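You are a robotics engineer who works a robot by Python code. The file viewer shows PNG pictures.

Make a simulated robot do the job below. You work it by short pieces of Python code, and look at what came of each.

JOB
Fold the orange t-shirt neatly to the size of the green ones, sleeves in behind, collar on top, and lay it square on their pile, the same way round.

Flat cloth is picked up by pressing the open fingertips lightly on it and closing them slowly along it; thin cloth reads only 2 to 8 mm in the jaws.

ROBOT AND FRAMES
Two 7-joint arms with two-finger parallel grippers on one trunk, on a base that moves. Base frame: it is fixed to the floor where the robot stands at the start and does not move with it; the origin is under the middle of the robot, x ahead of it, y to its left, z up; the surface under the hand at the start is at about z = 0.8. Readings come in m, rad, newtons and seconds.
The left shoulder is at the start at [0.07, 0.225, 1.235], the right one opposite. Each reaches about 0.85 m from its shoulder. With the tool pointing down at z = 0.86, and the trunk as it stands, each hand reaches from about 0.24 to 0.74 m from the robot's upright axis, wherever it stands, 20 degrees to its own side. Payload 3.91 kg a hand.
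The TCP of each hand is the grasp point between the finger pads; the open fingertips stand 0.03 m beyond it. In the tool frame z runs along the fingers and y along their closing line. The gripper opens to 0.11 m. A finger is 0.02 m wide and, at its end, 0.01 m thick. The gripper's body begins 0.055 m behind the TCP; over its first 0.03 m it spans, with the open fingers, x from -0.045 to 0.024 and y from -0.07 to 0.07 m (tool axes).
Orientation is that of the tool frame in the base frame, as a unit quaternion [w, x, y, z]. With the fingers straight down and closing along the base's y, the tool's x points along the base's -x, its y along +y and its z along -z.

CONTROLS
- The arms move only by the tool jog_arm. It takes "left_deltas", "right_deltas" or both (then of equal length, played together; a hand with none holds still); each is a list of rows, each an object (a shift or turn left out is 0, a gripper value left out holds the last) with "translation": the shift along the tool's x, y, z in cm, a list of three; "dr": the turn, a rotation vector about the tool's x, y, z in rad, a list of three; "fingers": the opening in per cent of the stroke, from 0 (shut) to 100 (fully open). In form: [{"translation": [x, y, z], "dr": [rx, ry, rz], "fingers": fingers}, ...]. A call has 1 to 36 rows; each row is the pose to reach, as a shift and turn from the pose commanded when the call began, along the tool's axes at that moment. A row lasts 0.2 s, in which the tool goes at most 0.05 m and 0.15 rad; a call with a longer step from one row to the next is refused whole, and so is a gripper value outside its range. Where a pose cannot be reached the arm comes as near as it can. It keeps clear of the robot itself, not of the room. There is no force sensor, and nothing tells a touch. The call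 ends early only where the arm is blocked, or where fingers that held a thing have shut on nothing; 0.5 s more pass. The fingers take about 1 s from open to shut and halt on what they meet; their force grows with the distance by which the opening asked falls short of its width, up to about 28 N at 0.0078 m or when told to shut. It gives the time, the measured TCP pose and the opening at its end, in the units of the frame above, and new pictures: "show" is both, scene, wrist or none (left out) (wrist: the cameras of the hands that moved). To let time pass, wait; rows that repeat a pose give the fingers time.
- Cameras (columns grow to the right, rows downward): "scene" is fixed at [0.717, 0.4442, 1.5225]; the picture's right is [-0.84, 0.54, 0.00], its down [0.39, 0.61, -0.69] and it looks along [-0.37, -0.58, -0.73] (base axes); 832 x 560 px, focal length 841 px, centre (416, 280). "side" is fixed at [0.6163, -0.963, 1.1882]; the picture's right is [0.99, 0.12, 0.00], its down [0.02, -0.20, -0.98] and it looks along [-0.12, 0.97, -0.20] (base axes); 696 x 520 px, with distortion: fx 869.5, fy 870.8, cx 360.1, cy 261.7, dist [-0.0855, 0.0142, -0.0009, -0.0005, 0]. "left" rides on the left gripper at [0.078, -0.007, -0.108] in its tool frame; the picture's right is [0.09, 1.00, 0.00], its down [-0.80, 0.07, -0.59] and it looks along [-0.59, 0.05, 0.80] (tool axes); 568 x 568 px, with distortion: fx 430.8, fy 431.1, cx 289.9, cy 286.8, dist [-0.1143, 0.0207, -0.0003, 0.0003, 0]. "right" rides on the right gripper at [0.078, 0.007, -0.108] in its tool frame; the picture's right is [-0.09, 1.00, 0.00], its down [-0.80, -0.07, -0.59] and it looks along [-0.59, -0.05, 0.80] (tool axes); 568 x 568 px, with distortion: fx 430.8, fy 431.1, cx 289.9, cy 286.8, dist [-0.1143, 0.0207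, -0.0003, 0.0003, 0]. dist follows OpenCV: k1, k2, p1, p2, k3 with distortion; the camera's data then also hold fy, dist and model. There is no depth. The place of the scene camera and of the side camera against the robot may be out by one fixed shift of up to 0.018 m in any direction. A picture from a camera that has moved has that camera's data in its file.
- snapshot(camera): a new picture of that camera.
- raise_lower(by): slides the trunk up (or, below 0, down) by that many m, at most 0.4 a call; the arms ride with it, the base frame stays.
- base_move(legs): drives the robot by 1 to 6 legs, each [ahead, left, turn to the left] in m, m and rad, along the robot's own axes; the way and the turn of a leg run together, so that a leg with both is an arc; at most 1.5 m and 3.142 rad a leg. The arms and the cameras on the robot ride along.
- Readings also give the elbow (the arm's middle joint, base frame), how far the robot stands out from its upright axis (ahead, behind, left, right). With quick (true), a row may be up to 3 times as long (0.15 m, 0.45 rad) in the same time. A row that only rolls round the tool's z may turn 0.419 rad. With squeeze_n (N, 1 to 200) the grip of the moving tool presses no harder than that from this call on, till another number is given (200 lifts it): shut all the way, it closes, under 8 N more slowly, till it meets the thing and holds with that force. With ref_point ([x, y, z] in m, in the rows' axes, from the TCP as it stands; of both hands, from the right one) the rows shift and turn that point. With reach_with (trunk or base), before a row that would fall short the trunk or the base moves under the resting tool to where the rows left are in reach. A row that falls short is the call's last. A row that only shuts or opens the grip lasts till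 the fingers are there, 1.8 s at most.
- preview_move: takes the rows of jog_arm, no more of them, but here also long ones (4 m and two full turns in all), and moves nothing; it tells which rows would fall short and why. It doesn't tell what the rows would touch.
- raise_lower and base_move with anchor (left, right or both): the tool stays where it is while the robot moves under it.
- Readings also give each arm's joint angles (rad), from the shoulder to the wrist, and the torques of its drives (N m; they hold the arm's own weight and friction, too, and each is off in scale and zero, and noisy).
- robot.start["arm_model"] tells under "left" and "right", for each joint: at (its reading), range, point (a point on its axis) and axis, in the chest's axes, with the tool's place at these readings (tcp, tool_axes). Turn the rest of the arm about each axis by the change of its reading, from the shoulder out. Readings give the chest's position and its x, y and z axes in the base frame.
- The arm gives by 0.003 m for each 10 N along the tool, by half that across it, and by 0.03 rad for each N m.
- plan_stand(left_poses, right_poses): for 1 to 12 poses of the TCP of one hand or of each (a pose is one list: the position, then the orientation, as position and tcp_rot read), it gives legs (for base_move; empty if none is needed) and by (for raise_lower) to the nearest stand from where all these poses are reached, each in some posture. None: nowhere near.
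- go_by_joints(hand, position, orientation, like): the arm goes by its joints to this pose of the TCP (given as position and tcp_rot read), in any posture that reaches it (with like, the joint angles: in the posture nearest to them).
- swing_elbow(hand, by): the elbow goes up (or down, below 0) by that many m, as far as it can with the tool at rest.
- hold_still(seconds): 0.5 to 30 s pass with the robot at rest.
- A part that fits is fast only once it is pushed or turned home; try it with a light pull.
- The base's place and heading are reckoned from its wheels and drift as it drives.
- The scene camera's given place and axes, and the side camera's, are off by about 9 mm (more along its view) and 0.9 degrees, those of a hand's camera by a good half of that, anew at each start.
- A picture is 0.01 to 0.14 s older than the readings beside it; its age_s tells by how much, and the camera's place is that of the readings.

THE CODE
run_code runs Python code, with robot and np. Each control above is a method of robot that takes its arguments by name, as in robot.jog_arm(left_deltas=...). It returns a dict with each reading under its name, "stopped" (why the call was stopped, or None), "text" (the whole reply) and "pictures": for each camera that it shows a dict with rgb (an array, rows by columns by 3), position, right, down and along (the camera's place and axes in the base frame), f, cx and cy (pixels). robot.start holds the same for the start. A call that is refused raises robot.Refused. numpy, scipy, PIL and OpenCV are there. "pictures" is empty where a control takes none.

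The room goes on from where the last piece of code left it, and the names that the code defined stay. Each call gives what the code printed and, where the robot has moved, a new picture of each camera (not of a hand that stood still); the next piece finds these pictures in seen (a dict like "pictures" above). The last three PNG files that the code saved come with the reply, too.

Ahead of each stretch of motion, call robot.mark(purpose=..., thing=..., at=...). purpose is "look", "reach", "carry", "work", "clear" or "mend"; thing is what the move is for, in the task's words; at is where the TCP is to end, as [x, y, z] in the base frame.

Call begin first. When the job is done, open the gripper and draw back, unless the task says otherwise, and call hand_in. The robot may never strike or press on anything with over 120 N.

Request:
begin()

```text
The code runs in /workdir/runs/start0.
time: 0.0
left_position: [0.4444, 0.2708, 1.1091]
left_tcp_rot: [-0.001, 0.0, 1.0, 0.0]
left_finger_gap: 0.1102
left_joint angles: [2.538, 0.841, -2.346, 1.941, -1.379, 0.553, 2.48]
left_joint torques: [11.46, -4.49, 7.06, -3.58, -0.02, 0.05, 0.05]
left_elbow: [0.201, 0.439, 1.4]
right_position: [0.4083, -0.1745, 1.1077]
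right_tcp_rot: [0.002, -0.001, 1.0, -0.001]
right_finger_gap: 0.1102
right_joint angles: [2.395, 0.74, -2.058, 2.093, -1.374, 0.55, 2.829]
right_joint torques: [11.03, -2.67, 7.09, -3.66, -0.1, -0.04, -0.08]
right_elbow: [0.235, -0.414, 1.4]
trunk travel left (down, up): [-0.73, 0.21]
robot x, y, heading: [-0.002, 0.0014, 0.0]
stands out: [0.5, 0.26, 0.52, 0.49]
chest position: [0.0045, 0.0004, 1.2346]
chest axes: [[1.0, 0.0, -0.0036], [0.0, 1.0, -0.0003], [0.0036, 0.0003, 1.0]]
at 0 s; pictures: scene, right, left, side
```

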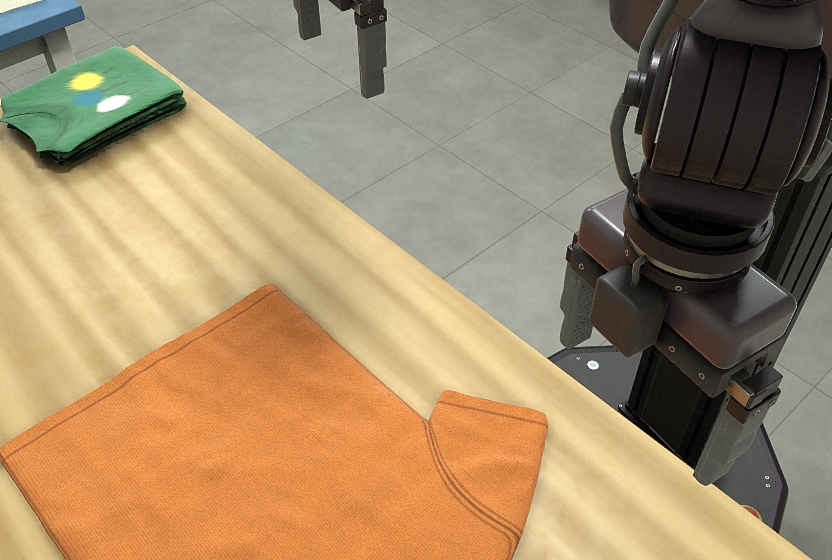

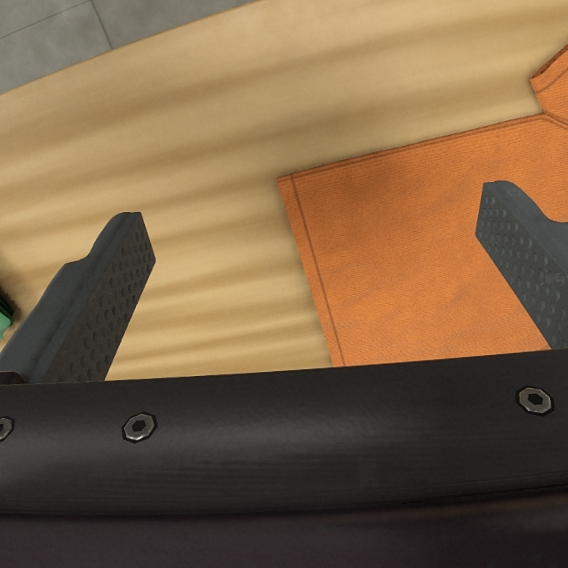

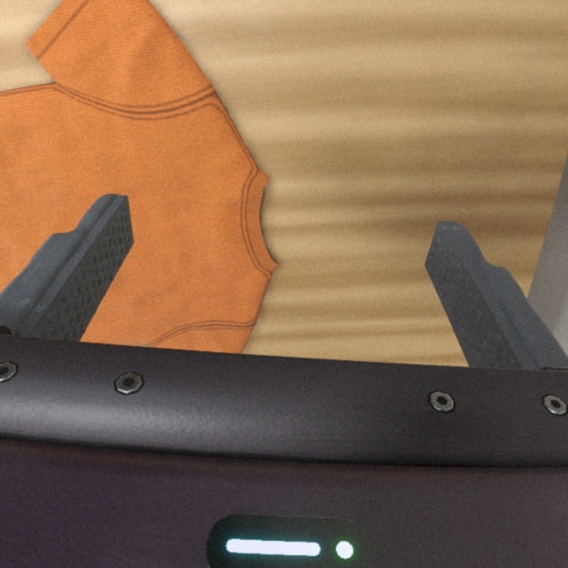

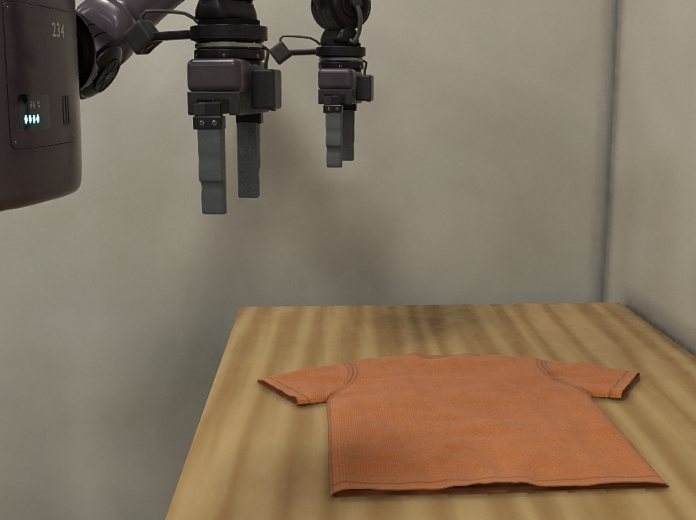

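```python
import numpy as np, cv2, json
from PIL import Image
S=robot.start
print(S.keys())
for k,p in S['pictures'].items():
    print(k,{a:(b if a!='rgb' else b.shape) for a,b in p.items()})
print(S['arm_model'])
print(S['text'])
```

```text
dict_keys(['stopped', 'text', 'time', 'left_position', 'left_tcp_rot', 'left_finger_gap', 'left_joint angles', 'left_joint torques', 'left_elbow', 'right_position', 'right_tcp_rot', 'right_finger_gap', 'right_joint angles', 'right_joint torques', 'right_elbow', 'trunk travel left (down, up)', 'robot x, y, heading', 'stands out', 'chest position', 'chest axes', 'pictures', 'arm_model'])
scene {'position': array([0.717 , 0.4442, 1.5225]), 'right': array([-0.8404,  0.542 ,  0.    ]), 'down': array([ 0.394 ,  0.611 , -0.6866]), 'along': array([-0.3721, -0.577 , -0.727 ]), 'f': 840.7, 'cx': 416.0, 'cy': 280.0, 'age_s': 0.045, 'rgb': (560, 832, 3)}
right {'position': array([ 0.33  , -0.1669,  1.2156]), 'right': array([ 8.550e-02,  9.964e-01, -4.000e-04]), 'down': array([ 0.7993, -0.0684,  0.597 ]), 'along': array([ 0.5948, -0.0515, -0.8022]), 'f': 430.8, 'cx': 289.9, 'cy': 286.8, 'fy': 431.1, 'dist': array([-0.1143,  0.0207, -0.0003,  0.0003,  0.    ]), 'model': 'radial', 'age_s': 0.033, 'rgb': (568, 568, 3)}
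left {'position': array([0.3672, 0.2632, 1.2182]), 'right': array([-8.88e-02,  9.96e-01,  8.00e-04]), 'down': array([0.8025, 0.071 , 0.5924]), 'along': array([ 0.59  ,  0.0532, -0.8057]), 'f': 430.8, 'cx': 289.9, 'cy': 286.8, 'fy': 431.1, 'dist': array([-0.1143,  0.0207, -0.0003,  0.0003,  0.    ]), 'model': 'radial', 'age_s': 0.05, 'rgb': (568, 568, 3)}
side {'position': array([ 0.6163, -0.963 ,  1.1882]), 'right': array([0.9927, 0.1207, 0.    ]), 'down': array([ 0.0242, -0.1993, -0.9796]), 'along': array([-0.1182,  0.9725, -0.2008]), 'f': 869.5, 'cx': 360.1, 'cy': 261.7, 'fy': 870.8, 'dist': array([-0.0855,  0.0142, -0.0009, -0.0005,  0.    ]), 'model': 'radial', 'age_s': 0.028, 'rgb': (520, 696, 3)}
{'left': {'at': [2.53719, 0.84125, -2.34625, 1.94116, -1.37933, 0.55257, 2.48029], 'range': [[-1.15192, 2.96706], [-0.40143, 2.56563], [-2.56563, 2.56563], [0.03491, 2.51327], [-1.46608, 1.46608], [-2.00713, 2.00713], [-3.00197, 3.00197]], 'point': [[0.0655, 0.1546, 0.0005], [0.0655, 0.2246, 0.0005], [0.0994, 0.2917, 0.05], [0.1961, 0.4387, 0.1664], [0.404, 0.2458, 0.1317], [0.4354, 0.27, 0.068], [0.4357, 0.27, 0.013]], 'axis': [[0.0, -1.0, -0.0003], [-0.8249, -0.0002, 0.5653], [-0.3767, -0.7453, -0.55], [0.2941, 0.4668, -0.834], [-0.6692, -0.5225, -0.5284], [-0.614, 0.7893, -0.0029], [-0.005, -0.0002, 1.0]], 'slides': [False, False, False, False, False, False, False], 'tcp': [0.4363, 0.27, -0.1219], 'tool_axes': [[-1.0, 0.0001, -0.005], [0.0001, 1.0, 0.0002], [0.005, 0.0002, -1.0]]}, 'right': {'at': [2.39459, 0.74072, -2.05722, 2.093, -1.37288, 0.5503, 2.82953], 'range': [[-1.15192, 2.96706], [-0.40143, 2.56563], [-2.56563, 2.56563], [0.03491, 2.51327], [-1.46608, 1.46608], [-2.00713, 2.00713], [-3.00197, 3.00197]], 'point': [[0.0655, -0.1554, 0.0004], [0.0655, -0.2254, 0.0004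], [0.1105, -0.2862, 0.0492], [0.2303, -0.4149, 0.1657], [0.3602, -0.163, 0.1295], [0.3982, -0.175, 0.066], [0.3988, -0.1751, 0.011]], 'axis': [[0.0, -1.0, -0.0003], [0.7361, 0.0002, -0.6768], [0.4995, -0.675, 0.543], [-0.4372, 0.3447, 0.8307], [0.8059, -0.2597, 0.532], [0.3054, 0.9522, 0.0023], [0.0109, -0.0011, -0.9999]], 'slides': [False, False, False, False, False, False, False], 'tcp': [0.4003, -0.1752, -0.124], 'tool_axes': [[-0.9999, -0.0017, -0.0109], [-0.0017, 1.0, -0.0011], [0.0109, -0.0011, -0.9999]]}}
time: 0.0
left_position: [0.4444, 0.2708, 1.1091]
left_tcp_rot: [-0.001, 0.0, 1.0, 0.0]
left_finger_gap: 0.1102
left_joint angles: [2.538, 0.841, -2.346, 1.941, -1.379, 0.553, 2.48]
left_joint torques: [11.46, -4.49, 7.06, -3.58, -0.02, 0.05, 0.05]
left_elbow: [0.201, 0.439, 1.4]
right_position: [0.4083, -0.1745, 1.1077]
right_tcp_rot: [0.002, -0.001, 1.0, -0.001]
right_finger_gap: 0.1102
right_joint angles: [2.395, 0.74, -2.058, 2.093, -1.374, 0.55, 2.829]
right_joint torques: [11.03, -2.67, 7.09, -3.66, -0.1, -0.04, -0.08]
right_elbow: [0.235, -0.414, 1.4]
trunk travel left (down, up): [-0.73, 0.21]
robot x, y, heading: [-0.002, 0.0014, 0.0]
stands out: [0.5, 0.26, 0.52, 0.49]
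chest position: [0.0045, 0.0004, 1.2346]
chest axes: [[1.0, 0.0, -0.0036], [0.0, 1.0, -0.0003], [0.0036, 0.0003, 1.0]]
at 0 s; pictures: none, as the robot has not moved
```

```python
def proj(p,P):
    P=np.asarray(P,float); d=P-p['position']
    x=d@p['right']; y=d@p['down']; z=d@p['along']
    x=x/z; y=y/z
    if 'dist' in p:
        k1,k2,p1,p2,k3=p['dist']; r2=x*x+y*y
        g=1+k1*r2+k2*r2*r2+k3*r2**3
        x,y=x*g+2*p1*x*y+p2*(r2+2*x*x), y*g+p1*(r2+2*y*y)+2*p2*x*y
    return np.stack([p['cx']+p['f']*x,p['cy']+p.get('fy',p['f'])*y],-1), z
def ray(p,u,v):
    K=np.array([[p['f'],0,p['cx']],[0,p.get('fy',p['f']),p['cy']],[0,0,1.]])
    xy=cv2.undistortPoints(np.array([[[u,v]]],float),K,np.array(p.get('dist',np.zeros(5)),float)).ravel()
    d=xy[0]*p['right']+xy[1]*p['down']+p['along']
    return d/np.linalg.norm(d)
def onz(p,u,v,z=0.8):
    d=ray(p,u,v); t=(z-p['position'][2])/d[2]
    return p['position']+t*d
def tri(obs):
    A=np.zeros((3,3));b=np.zeros(3)
    for p,u,v in obs:
        d=ray(p,u,v); M=np.eye(3)-np.outer(d,d); A+=M; b+=M@p['position']
    X=np.linalg.solve(A,b)
    return X,[np.linalg.norm(np.cross(X-p['position'],ray(p,u,v))) for p,u,v in obs]
def top(p,z=0.8,xr=(0.2,1.15),yr=(-0.9,0.6),res=0.00125,grid=True):
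    # picture: up = +x, left=+y
    xs=np.arange(xr[1],xr[0],-res); ys=np.arange(yr[1],yr[0],-res)
    X,Y=np.meshgrid(xs,ys,indexing='ij')
    P=np.stack([X,Y,np.full_like(X,z)],-1)
    uv,zz=proj(p,P)
    d=P-p['position']; bad=(zz<=0)|(np.hypot(d@p['right'],d@p['down'])/np.maximum(zz,1e-6)>1.3)
    uv[bad]=-10
    im=cv2.remap(np.ascontiguousarray(p['rgb']),uv[...,0].astype('f4'),uv[...,1].astype('f4'),cv2.INTER_CUBIC)
    if grid:
        st=0.1 if (xr[1]-xr[0])>0.45 else 0.05
        ov=im.copy()
        for x in np.arange(np.ceil(xr[0]/st)*st,xr[1],st):
            r=int(round((xr[1]-x)/res)); cv2.line(ov,(0,r),(im.shape[1],r),(0,0,255),1)
            cv2.putText(im,'%.2f'%x,(2,r-2),0,0.4,(255,255,255),1);cv2.putText(ov,'%.2f'%x,(2,r-2),0,0.4,(255,255,255),1)
        for y in np.arange(np.ceil(yr[0]/st)*st,yr[1],st):
            c=int(round((yr[1]-y)/res)); cv2.line(ov,(c,0),(c,im.shape[0]),(0,0,255),1)
            cv2.putText(im,'%.2f'%y,(c+2,12),0,0.4,(255,255,255),1);cv2.putText(ov,'%.2f'%y,(c+2,12),0,0.4,(255,255,255),1)
        im=cv2.addWeighted(im,0.65,ov,0.35,0)
    return im
def save(im,n): Image.fromarray(im).save(n)
P0=S['pictures']
save(top(P0['scene']),'t_scene.png')
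save(top(P0['side']),'t_side.png')
a=top(P0['left']);b=top(P0['right'])
save(np.maximum(a,b),'t_hand.png')
```

```text
at 0 s; pictures: t_scene.png, t_side.png, t_hand.png
```

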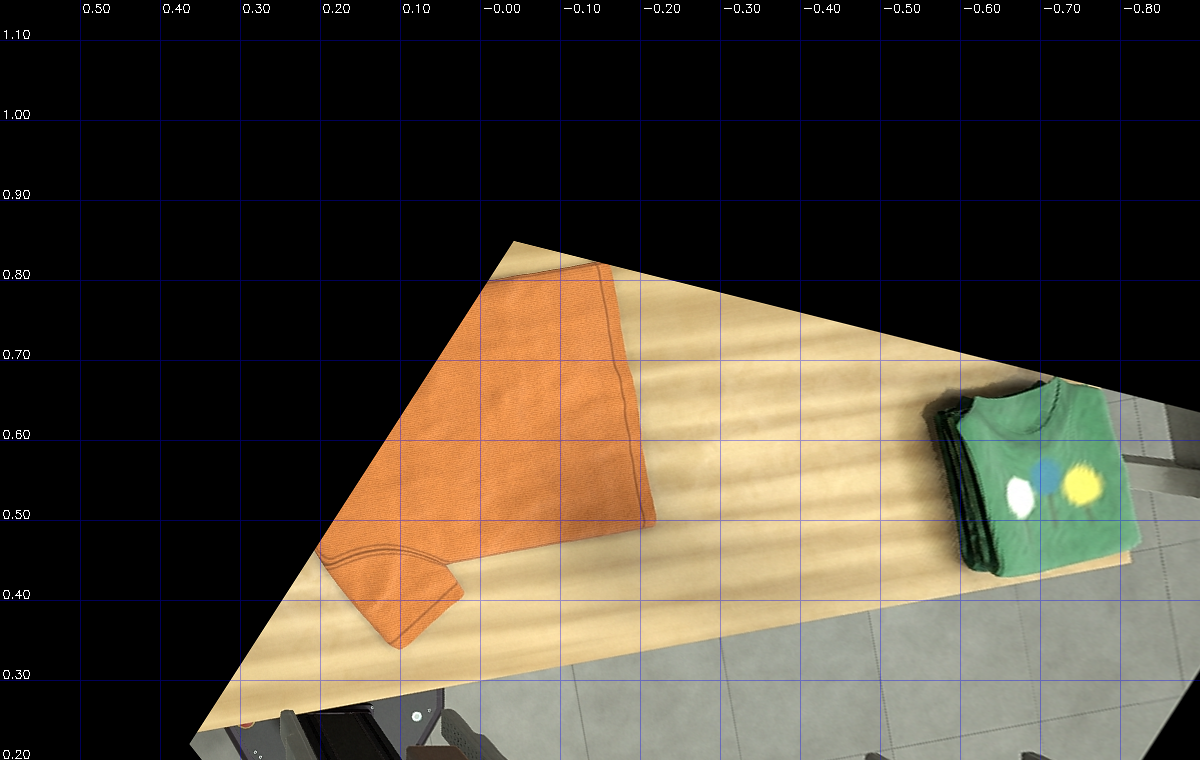

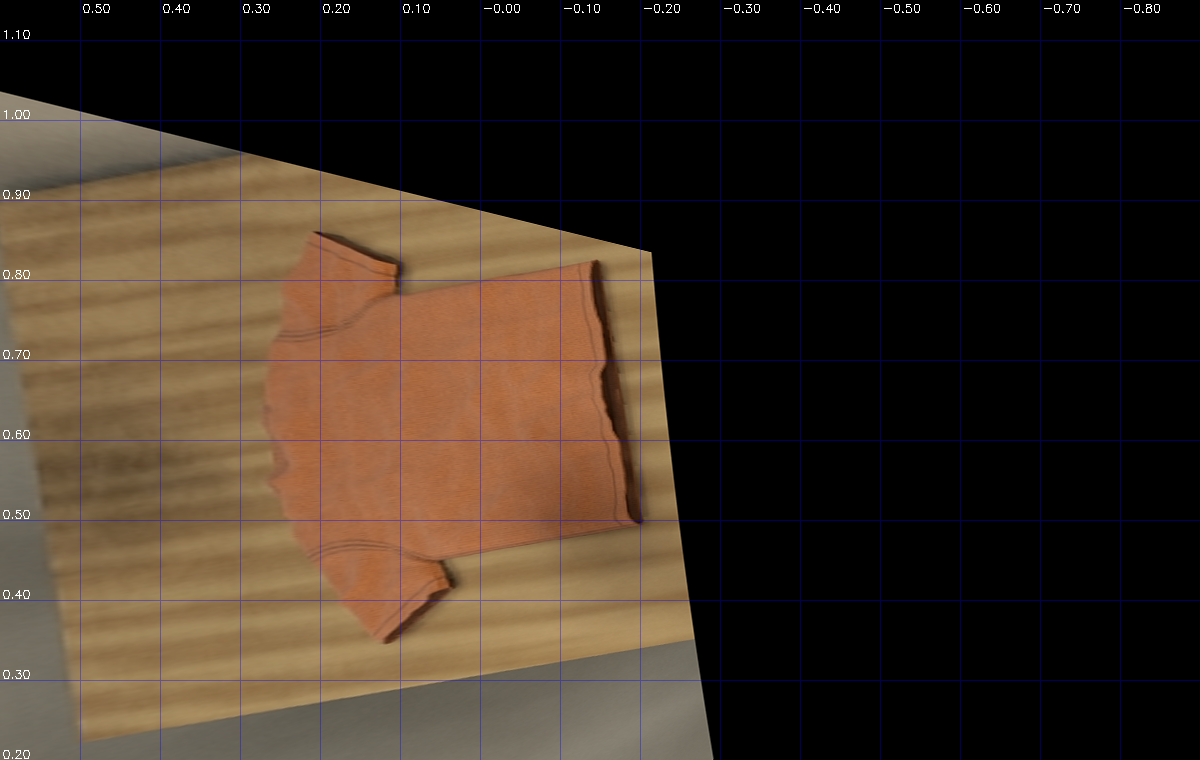

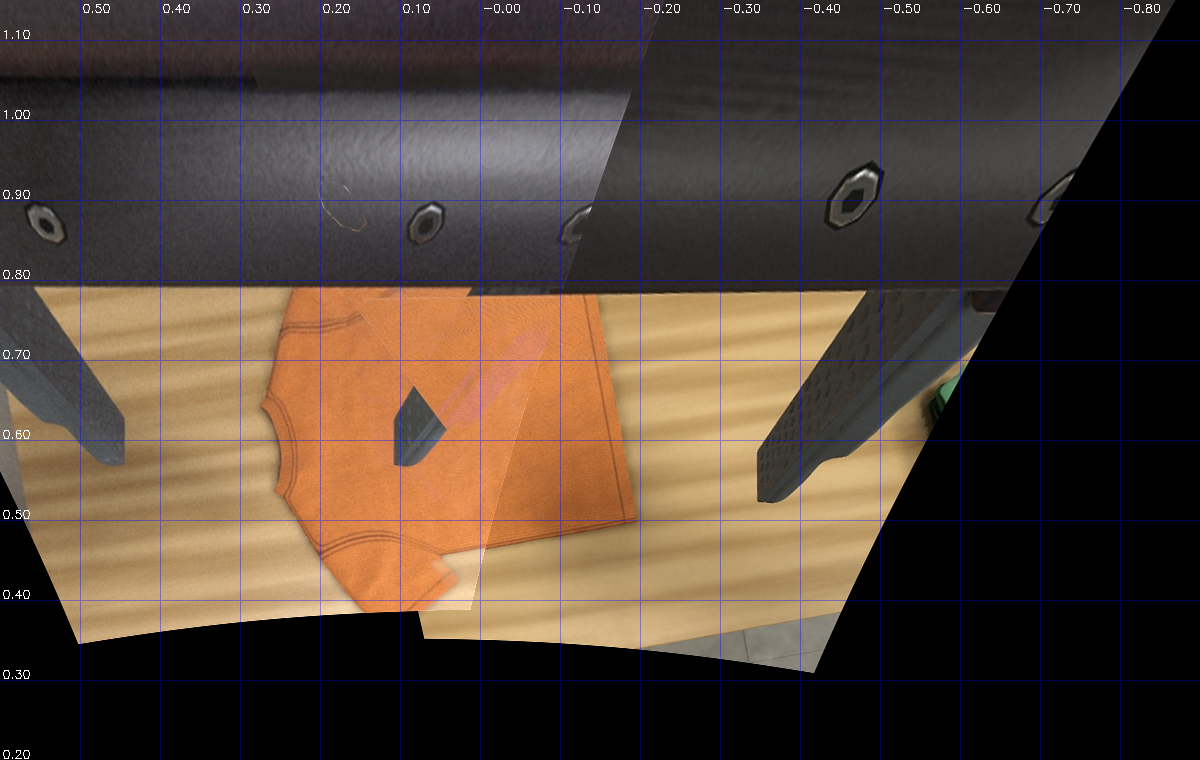

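```python
def crop(p,x0,y0,x1,y1,k=4):
    im=p['rgb'][y0:y1,x0:x1]
    return cv2.resize(im,None,fx=k,fy=k,interpolation=cv2.INTER_CUBIC)
save(crop(P0['scene'],0,20,220,190,5),'a.png')
save(crop(P0['left'],100,60,340,360,3),'b.png')
save(crop(P0['side'],240,330,696,520,3),'c.png')
```

```text
at 0 s; pictures: a.png, b.png, c.png
```

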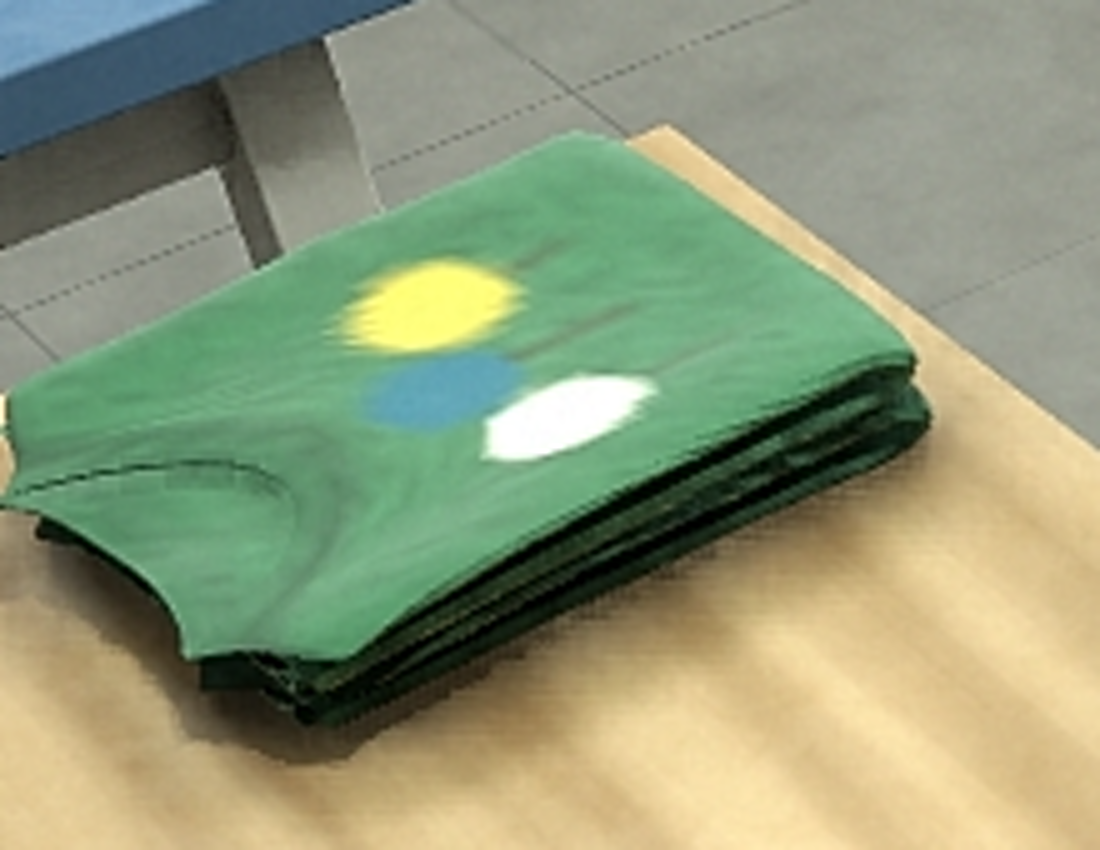

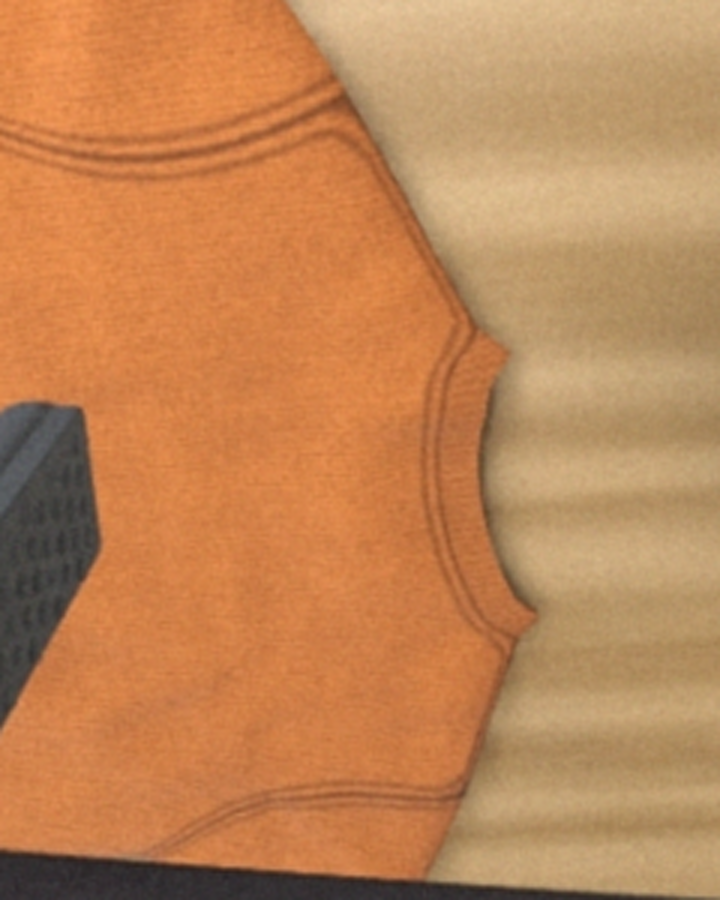

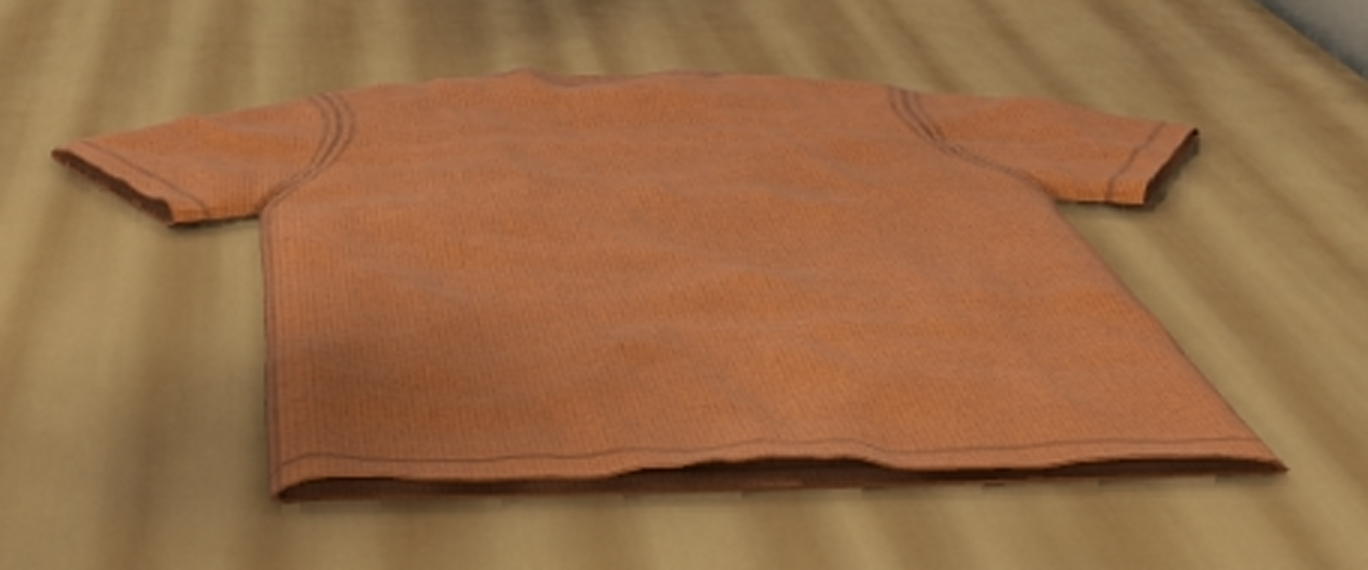

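```python
def tiles(lst,r=20,k=6,ncol=5):
    out=[]
    for p,u,v,name in lst:
        M=np.array([[k,0,-(u-r)*k],[0,k,-(v-r)*k]],float)
        t=cv2.warpAffine(np.ascontiguousarray(p['rgb']),M,(2*r*k,2*r*k),flags=cv2.INTER_CUBIC)
        c=r*k
        for a,b in(((c-14,c),(c-4,c)),((c+4,c),(c+14,c)),((c,c-14),(c,c-4)),((c,c+4),(c,c+14))): cv2.line(t,a,b,(0,255,255),1)
        cv2.putText(t,name,(3,14),0,0.45,(255,255,255),1)
        out.append(t)
    while len(out)%ncol: out.append(np.zeros_like(out[0]))
    return np.vstack([np.hstack(out[i:i+ncol]) for i in range(0,len(out),ncol)])
obs={
'hemN':{'scene':(272,284),'side':(331,496),'right':(277,179)},
'hemF':{'scene':(0,448),'side':(669,487)},
'pitN':{'scene':(429,421),'side':(327,402),'right':(544,113),'left':(53,82)},
'slvNlo':{'scene':(444,390),'side':(298,404),'right':(529,80),'left':(27,45)},
'slvNup':{'scene':(547,414),'side':(257,381)},
'shN':{'scene':(519,540),'side':(346,362),'left':(215,91)},
'colN':{'side':(415,353),'left':(269,177)},
'colF':{'side':(478,354),'left':(279,266)},
'shF':{'side':(539,359),'left':(255,323)},
}
L=[(P0[c],u,v,n+' '+c) for n,o in obs.items() for c,(u,v) in o.items()]
save(tiles(L),'a.png')
for n,o in obs.items():
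    print(n,tri([(P0[c],u,v) for c,(u,v) in o.items()]))
# projected finger tips
from scipy.spatial.transform import Rotation as Rot
def Rq(q): return Rot.from_quat([q[1],q[2],q[3],q[0]]).as_matrix()
for cam in('scene','side'):
    im=cv2.resize(P0[cam]['rgb'],None,fx=2,fy=2,interpolation=cv2.INTER_CUBIC)
    for h in('left','right'):
        R=Rq(S[h+'_tcp_rot']);t=np.array(S[h+'_position'])
        for s in(-1,1):
            pts=np.array([[x,s*y,0.03] for x,y in((-.01,.055),(.01,.055),(.01,.065),(-.01,.065))])@R.T+t
            uv,_=proj(P0[cam],pts)
            cv2.polylines(im,[np.int32((uv+0.5)*2)],True,(0,255,0),1)
    save(im,'f_%s.png'%cam)
```

```text
hemN (array([ 0.49678889, -0.20167291,  0.80577057]), [np.float64(0.006440147353969391), np.float64(0.005187349561022982), np.float64(0.007226474116918316)])
hemF (array([ 0.82086471, -0.15749513,  0.80421547]), [np.float64(0.0020697774444132316), np.float64(0.0020697774444129896)])
pitN (array([0.45009449, 0.05461291, 0.80756747]), [np.float64(0.006047783962792685), np.float64(0.00929561555289857), np.float64(0.009695820924216881), np.float64(0.004805852165128255)])
slvNlo (array([0.41818206, 0.0343011 , 0.80990469]), [np.float64(0.007730166957756692), np.float64(0.008154120554392014), np.float64(0.007833915946572699), np.float64(0.005299680468522183)])
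slvNup (array([0.34455923, 0.10647301, 0.80494122]), [np.float64(0.004643643590023108), np.float64(0.004643643590023389)])
shN (array([0.45279466, 0.20093391, 0.80541559]), [np.float64(0.005323976105742226), np.float64(0.003255300442259966), np.float64(0.0032894040062346587)])
colN (array([0.54349153, 0.25815372, 0.79908403]), [np.float64(0.005946168355034727), np.float64(0.005946168355034785)])
colF (array([0.64275607, 0.27518444, 0.79922913]), [np.float64(0.0020301553180309974), np.float64(0.0020301553180311093)])
shF (array([0.72974608, 0.25103616, 0.80265269]), [np.float64(0.002163156583999612), np.float64(0.0021631565839996887)])
at 0 s; pictures: a.png, f_scene.png, f_side.png
```

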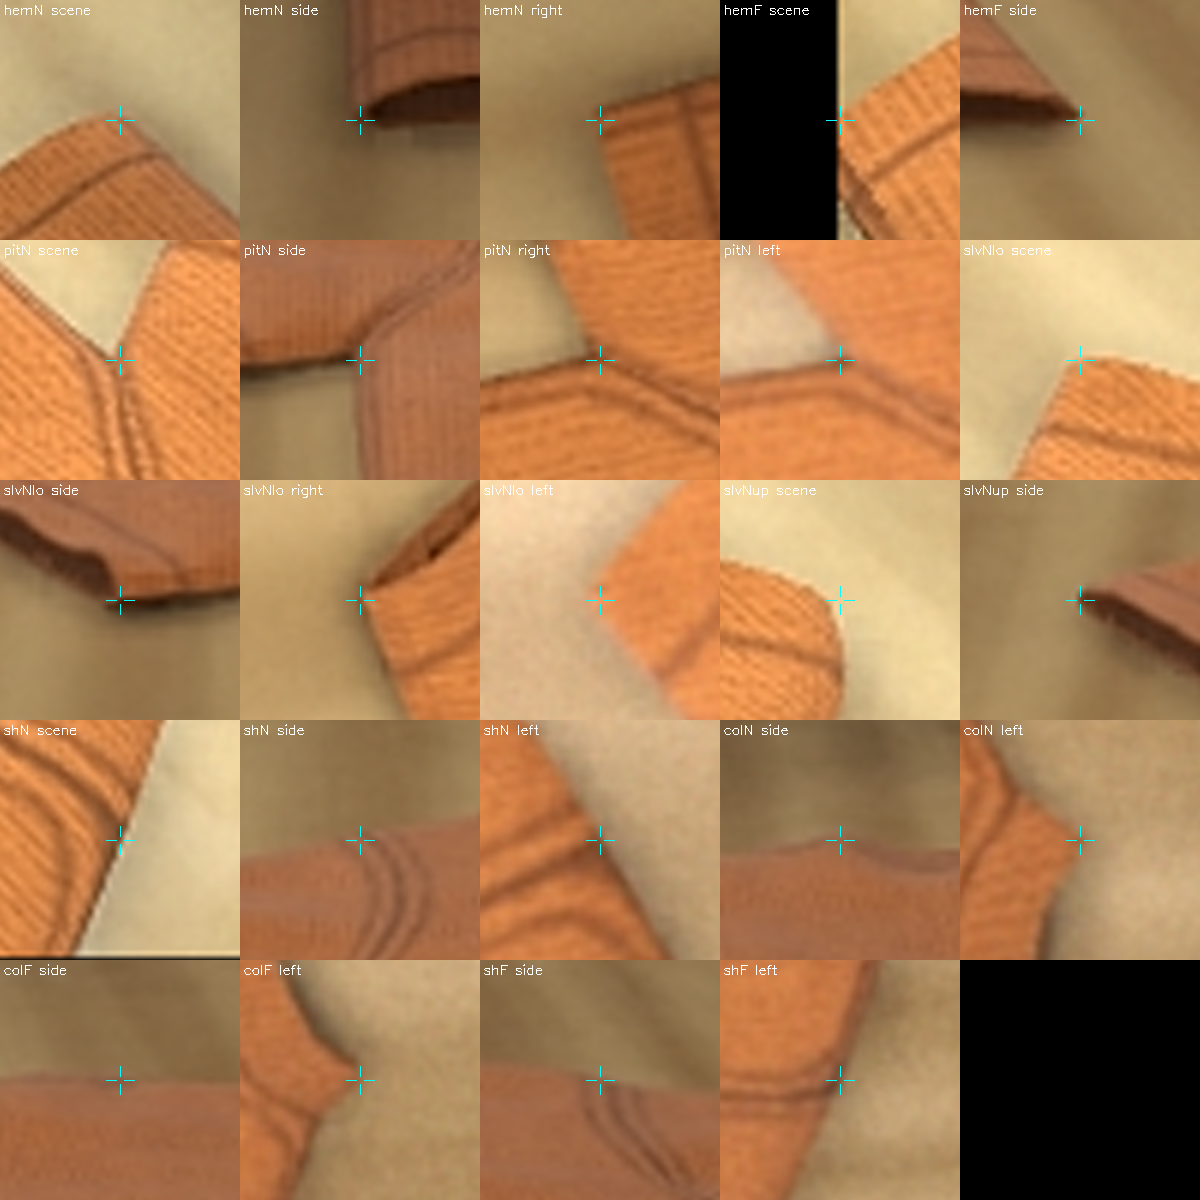

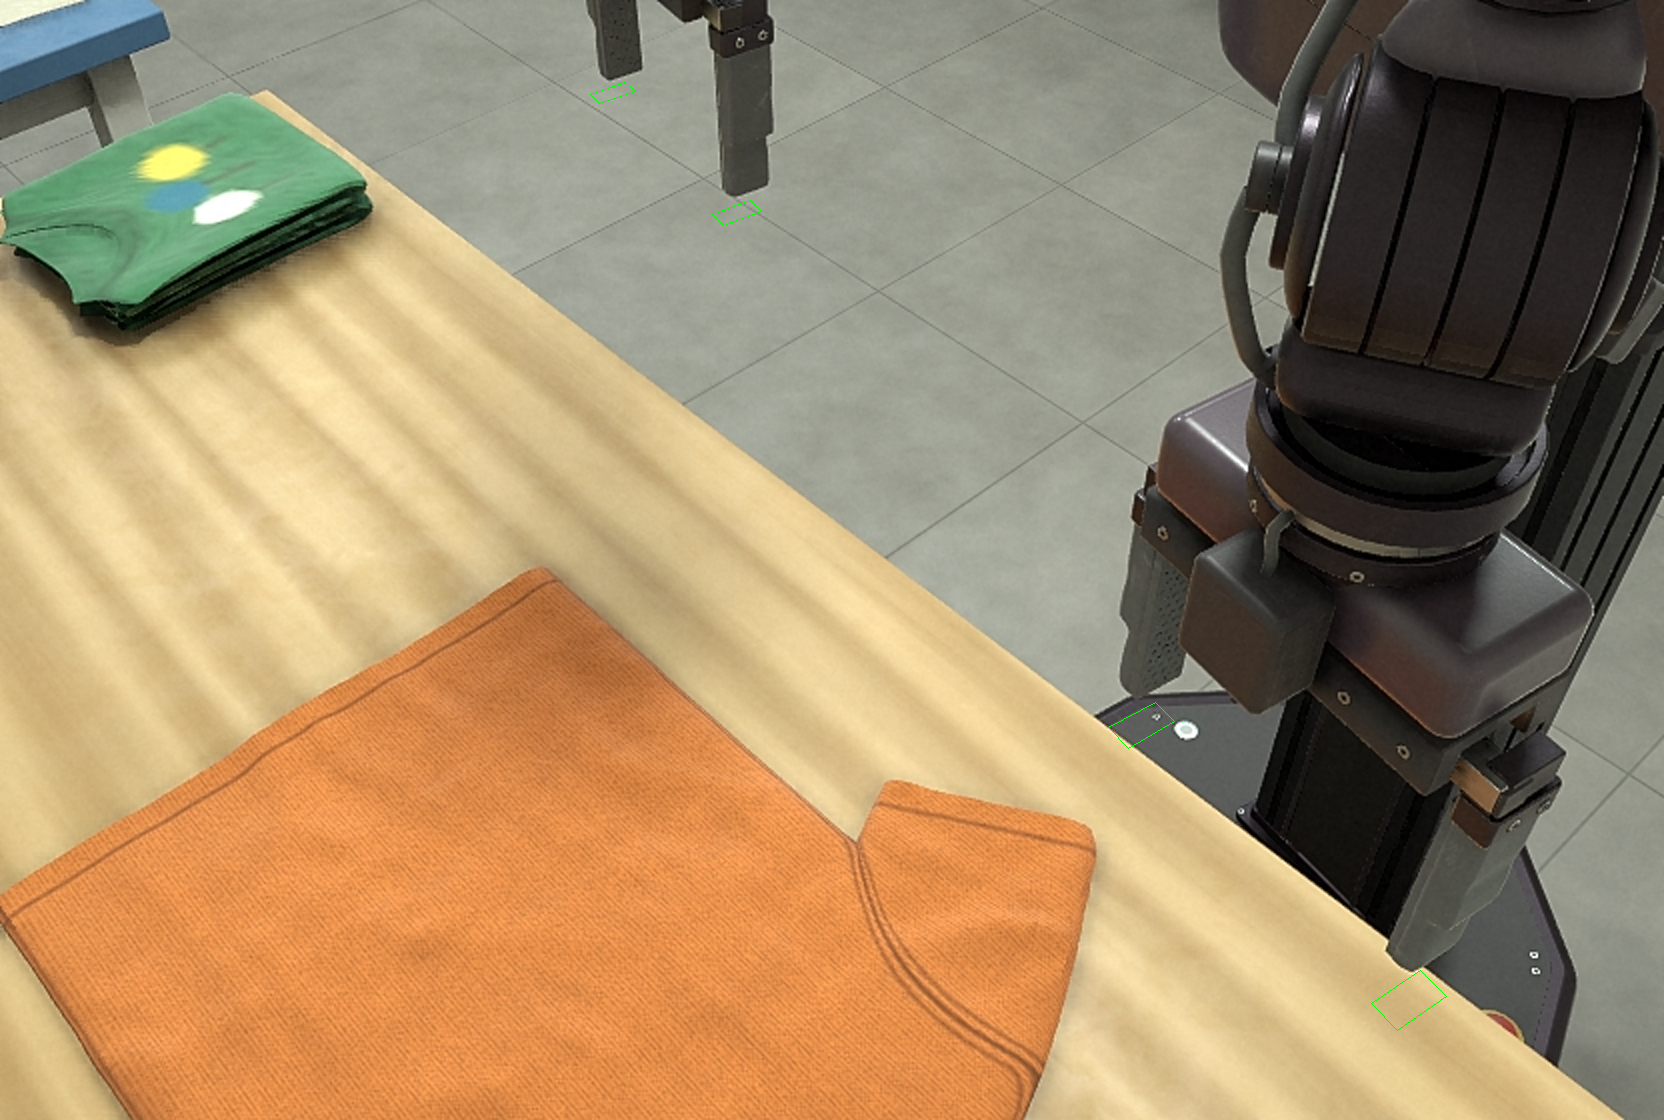

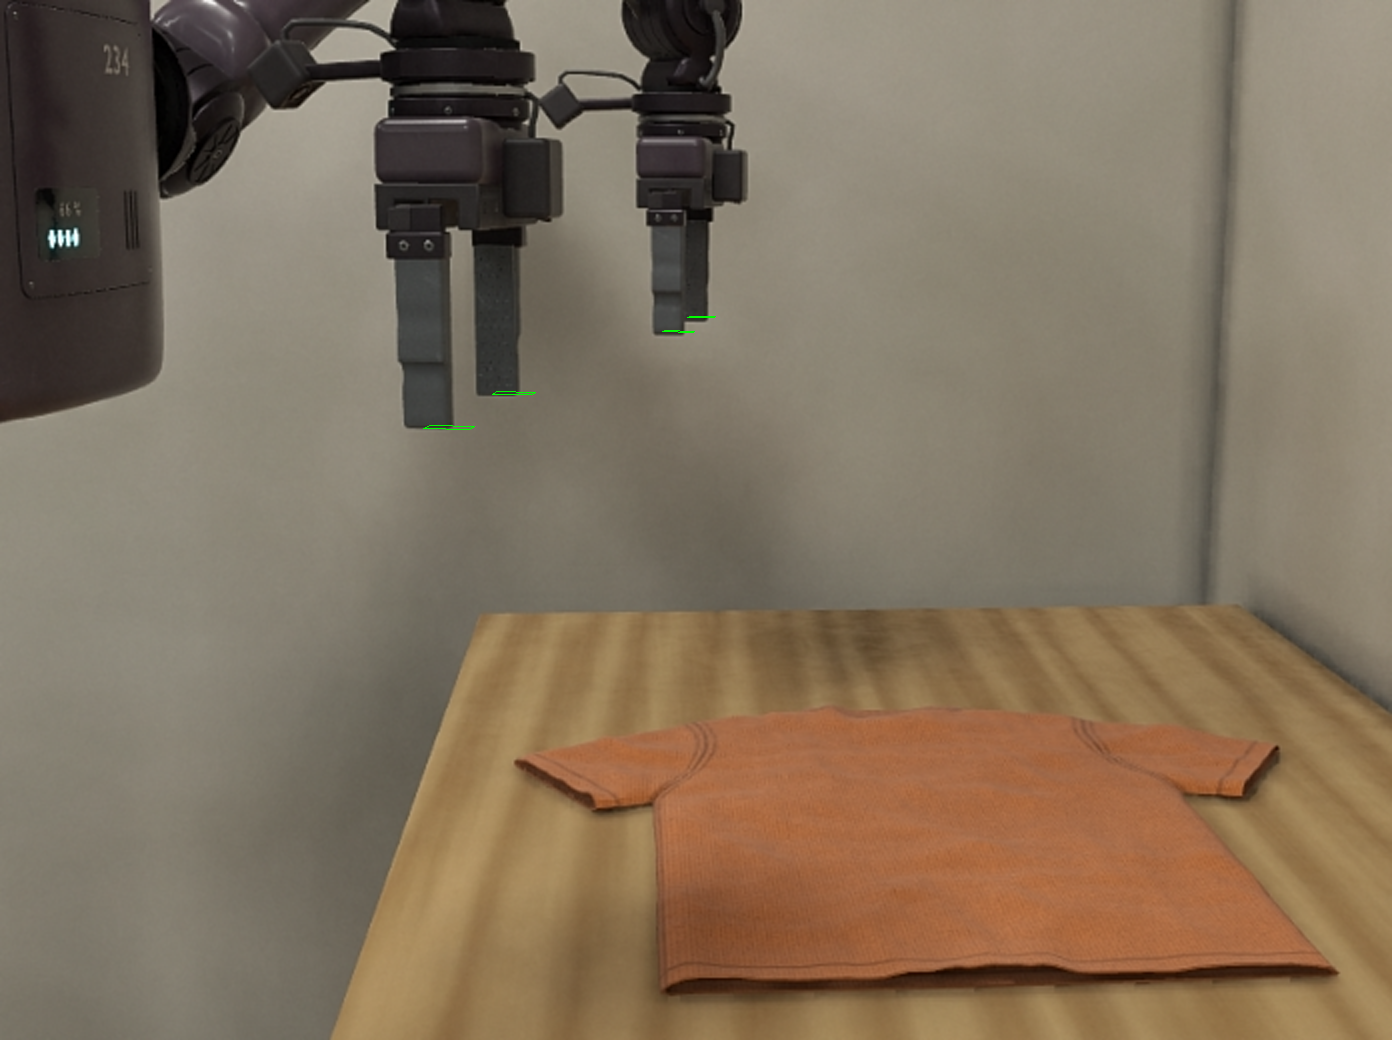

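```python
from scipy.optimize import least_squares
def tp(st,h,x,y,z=0.03): return np.array(st[h+'_position'])+Rq(st[h+'_tcp_rot'])@np.array([x,y,z])
h2=lambda u,v:(u/2-0.25,v/2-0.25)
known=[]  # (cam name, pic, point, uv)
def addk(cam,pic,P,uv): known.append((cam,pic,P,np.array(uv,float)))
for (h,x,y,uv) in [('right',.01,-.065,h2(404,427)),('right',-.01,-.065,h2(453,428)),('right',.01,.055,h2(477,394)),('right',-.01,.055,h2(520,395)),
                   ('left',.01,-.065,h2(654,333)),('left',-.01,-.065,h2(684,334)),('left',-.01,.055,h2(707,320))]:
    addk('side',P0['side'],tp(S,h,x,y),uv)
for (h,x,y,uv) in [('right',-.01,-.055,h2(607,80)),('right',.01,-.055,h2(642,69)),('right',-.01,.065,h2(732,196)),('right',.01,.065,h2(768,185)),
                   ('left',-.01,-.055,h2(1140,698)),('left',-.01,.065,h2(1410,972)),('left',-.01,.055,h2(1387,954))]:
    addk('scene',P0['scene'],tp(S,h,x,y),uv)
for (h,x,y,uv) in [('right',.01,-.055,(141,212)),('right',-.01,-.055,(156,261)),('right',.01,.055,(484,182)),('right',-.01,.055,(476,234)),
                   ('left',.01,-.055,(127,195)),('left',-.01,-.055,(133,243)),('left',.01,.055,(440,221)),('left',-.01,.055,(426,265))]:
    addk(h,P0[h],tp(S,h,x,y),uv)
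obs['shN']={'scene':(520,536),'side':(350,361),'left':(213,88)}
obs['colF']={'left':(279,266)}; obs['shF']={'side':(538,358.5),'left':(255,323)}
obs['slvNlo']={'scene':(442,391),'side':(298,404),'right':(530,79),'left':(27,44)}
obs['slvFup']={'side':(639,372)}; obs['slvFlo']={'side':(621,397)}; obs['pitF']={'side':(592,396)}
free={n:[(c,P0[c],np.array(uv,float)) for c,uv in o.items()] for n,o in obs.items()}
CN=['scene','side','left','right']
def corr(p,d):
    A=np.stack([p['right'],p['down'],p['along']],1)
    q=dict(p); q['position']=p['position']+A@d[:3]
    B=A@Rot.from_rotvec(d[3:]).as_matrix()
    q['right'],q['down'],q['along']=B[:,0],B[:,1],B[:,2]
    return q
def BA():
    names=list(free)
    x0=np.concatenate([np.zeros(24),[0.805]]+[onz(free[n][0][1],*free[n][0][2],0.805) for n in names])
    def f(x):
        D={c:x[6*i:6*i+6] for i,c in enumerate(CN)}; r=[]
        for c in CN:
            s=1 if c in('scene','side') else 0.55
            r+=list(D[c][:3]/(0.009 if s==1 else 0.003)); r+=list(D[c][3:]/(0.009*s))
        for c,p,P,uv in known: r+=list((proj(corr(p,D[c]),P)[0]-uv)/(1.2 if c in('scene','side') else 3))
        for i,n in enumerate(names):
            P=x[25+3*i:28+3*i]
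            for c,p,uv in free[n]: r+=list((proj(corr(p,D[c]),P)[0]-uv)/1.2)
            if not n.startswith('_'): r.append((P[2]-x[24])/0.0015)
        return np.array(r)
    s=least_squares(f,x0,loss='soft_l1')
    x=s.x
    cov=np.linalg.inv(s.jac.T@s.jac)
    print('cost',s.cost,len(s.fun),'z',x[24],'+-',cov[24,24]**.5)
    return {c:x[6*i:6*i+6] for i,c in enumerate(CN)},{n:x[25+3*i:28+3*i] for i,n in enumerate(names)}
D,PT=BA()
np.set_printoptions(precision=4,suppress=True)
for c in CN: print(c,D[c])
def C(pics,c): return corr(pics[c],D[c])
sc=C(P0,'scene');sd=C(P0,'side')
e1=onz(sc,133,46,0.8);e2=onz(sc,795,555,0.8);e3=onz(sd,240,307,0.8);e4=onz(sd,166,519,0.8);e5=onz(sd,620,302,0.8)
print(e1,e2,e3,e4,e5,np.degrees(np.arctan2(e1[0]-e3[0],e3[1]-e1[1])))
TH=np.radians(10)
def uv_(P): 
    P=np.asarray(P); return np.array([P[0]*np.cos(TH)+P[1]*np.sin(TH),-P[0]*np.sin(TH)+P[1]*np.cos(TH),P[2]])
for n,P in PT.items(): print(n,P,uv_(P))
print([uv_(e) for e in (e1,e2,e3,e4,e5)])
```

```text
cost 35.71447393615361 132 z 0.8019352592170467 +- 0.0016834808644036507
scene [-0.0033  0.0166 -0.0031  0.0043 -0.0017  0.0064]
side [ 0.0106  0.0026  0.0022  0.003  -0.0046  0.0001]
left [ 0.0029 -0.0001  0.0035 -0.0016 -0.0011 -0.0002]
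right [-0.0082  0.0021  0.0165  0.0021  0.0002  0.0027]
[ 0.4572 -0.8001  0.8   ] [0.2628 0.3517 0.8   ] [0.2258 0.5033 0.8   ] [ 0.3599 -0.2651  0.8   ] [0.9067 0.6208 0.8   ] 10.06944322321465
hemN [ 0.5042 -0.2028  0.8019] [ 0.4613 -0.2873  0.8019]
hemF [ 0.829  -0.1496  0.8021] [ 0.7904 -0.2913  0.8021]
pitN [0.4573 0.0539 0.8007] [ 0.4597 -0.0263  0.8007]
slvNlo [0.4255 0.0334 0.802 ] [ 0.4249 -0.041   0.802 ]
slvNup [0.3526 0.114  0.8017] [0.367  0.0511 0.8017]
shN [0.4571 0.204  0.8024] [0.4856 0.1216 0.8024]
colN [0.5388 0.26   0.8018] [0.5758 0.1625 0.8018]
colF [0.6442 0.278  0.8019] [0.6827 0.1619 0.8019]
shF [0.7318 0.254  0.8026] [0.7648 0.1231 0.8026]
slvFup [0.8657 0.2096 0.8019] [0.8889 0.056  0.8019]
slvFlo [0.8245 0.1063 0.8019] [ 0.8304 -0.0385  0.8019]
pitF [0.7882 0.1063 0.8019] [ 0.7947 -0.0321  0.8019]
[array([ 0.3113, -0.8673,  0.8   ]), array([0.3198, 0.3008, 0.8   ]), array([0.3097, 0.4564, 0.8   ]), array([ 0.3084, -0.3236,  0.8   ]), array([1.0007, 0.4539, 0.8   ])]
at 0 s; pictures: none, as the robot has not moved
```

```python
def W(u,v,z): return np.array([u*np.cos(TH)-v*np.sin(TH),u*np.sin(TH)+v*np.cos(TH),z])
g5=lambda X,Y:((X+.5)/5-.5,20+(Y+.5)/5-.5)
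G={'nearR':(575,130),'nearL':(915,355),'shL':(355,657),'colL':(190,660),'colR':(0,505),'shR':(8,393)}
for z in(0.825,0.83,0.835,0.84):
    print(z,{n:uv_(onz(sc,*g5(*p),z))[:2].round(3).tolist() for n,p in G.items()})
for p in[(315,725),(900,458),(932,425),(600,592),(203,688),(38,535)]:
    print(p,uv_(onz(sc,*g5(*p),0.802)))
def topT(p,z=0.803,ur=(0.28,1.0),vr=(-0.45,0.35),res=0.001,st=0.05,grid=True):
    us=np.arange(ur[1],ur[0],-res); vs=np.arange(vr[1],vr[0],-res)
    U,V=np.meshgrid(us,vs,indexing='ij')
    P=np.stack([U*np.cos(TH)-V*np.sin(TH),U*np.sin(TH)+V*np.cos(TH),np.full_like(U,z)],-1)
    uv,zz=proj(p,P)
    d=P-p['position']; bad=(zz<=0)|(np.hypot(d@p['right'],d@p['down'])/np.maximum(zz,1e-6)>1.3)
    uv[bad]=-10
    im=cv2.remap(np.ascontiguousarray(p['rgb']),uv[...,0].astype('f4'),uv[...,1].astype('f4'),cv2.INTER_CUBIC)
    if grid:
        ov=im.copy()
        for x in np.arange(np.ceil(ur[0]/st)*st,ur[1],st):
            r=int(round((ur[1]-x)/res)); cv2.line(ov,(0,r),(im.shape[1],r),(0,0,255),1)
            for t in(im,ov): cv2.putText(t,'%.2f'%x,(2,r-2),0,0.4,(255,255,255),1)
        for y in np.arange(np.ceil(vr[0]/st)*st,vr[1],st):
            c=int(round((vr[1]-y)/res)); cv2.line(ov,(c,0),(c,im.shape[0]),(0,0,255),1)
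            for t in(im,ov): cv2.putText(t,'%.2f'%y,(c+2,12),0,0.4,(255,255,255),1)
        im=cv2.addWeighted(im,0.7,ov,0.3,0)
    return im
save(np.hstack([topT(sc,0.835,(0.25,0.62),(-0.92,-0.58),0.0006),topT(sc,0.802,(0.25,0.62),(-0.92,-0.58),0.0006)]),'a.png')
# robot's front: trunk in side picture, column in scene picture
def ony(p,u,v,y):
    d=ray(p,u,v); return p['position']+d*(y-p['position'][1])/d[1]
print('trunk',ony(sd,81,185,0.0),ony(sd,0,210,-0.1))
for z in(0.2,0.25,0.3,0.35): print(z,'col',onz(sc,620,407,z),onz(sc,680,460,z),'base',onz(sc,548,357,z),onz(sc,787,490,z),onz(sc,762,425,z))
```

```text
0.825 {'nearR': [0.348, -0.846], 'nearL': [0.338, -0.668], 'shL': [0.523, -0.649], 'colL': [0.556, -0.678], 'colR': [0.563, -0.78], 'shR': [0.538, -0.831]}
0.83 {'nearR': [0.352, -0.838], 'nearL': [0.342, -0.661], 'shL': [0.525, -0.642], 'colL': [0.558, -0.671], 'colR': [0.564, -0.772], 'shR': [0.539, -0.823]}
0.835 {'nearR': [0.355, -0.829], 'nearL': [0.345, -0.654], 'shL': [0.527, -0.635], 'colL': [0.559, -0.664], 'colR': [0.566, -0.764], 'shR': [0.541, -0.814]}
0.84 {'nearR': [0.358, -0.821], 'nearL': [0.348, -0.647], 'shL': [0.529, -0.628], 'colL': [0.561, -0.656], 'colR': [0.568, -0.756], 'shR': [0.543, -0.806]}
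(315, 725) [ 0.5362 -0.6615  0.802 ]
(900, 458) [ 0.3547 -0.659   0.802 ]
(932, 425) [ 0.339  -0.6668  0.802 ]
(600, 592) [ 0.4503 -0.6615  0.802 ]
(203, 688) [ 0.5509 -0.6975  0.802 ]
(38, 535) [ 0.5532 -0.7957  0.802 ]
trunk [0.1754 0.     1.0735] [ 0.1272 -0.1     1.0574]
0.2 col [-0.0891 -0.1106  0.2   ] [-0.1003  0.0336  0.2   ] base [-0.0518 -0.2781  0.2   ] [-0.2122  0.1783  0.2   ] [-0.2807  0.063   0.2   ]
0.25 col [-0.058  -0.0891  0.25  ] [-0.0688  0.0496  0.25  ] base [-0.0221 -0.2502  0.25  ] [-0.1764  0.1888  0.25  ] [-0.2423  0.0779  0.25  ]
0.3 col [-0.0269 -0.0676  0.3   ] [-0.0373  0.0656  0.3   ] base [ 0.0075 -0.2224  0.3   ] [-0.1406  0.1993  0.3   ] [-0.2039  0.0928  0.3   ]
0.35 col [ 0.0042 -0.0461  0.35  ] [-0.0058  0.0816  0.35  ] base [ 0.0372 -0.1945  0.35  ] [-0.1049  0.2098  0.35  ] [-0.1655  0.1077  0.35  ]
at 0 s; pictures: a.png
```

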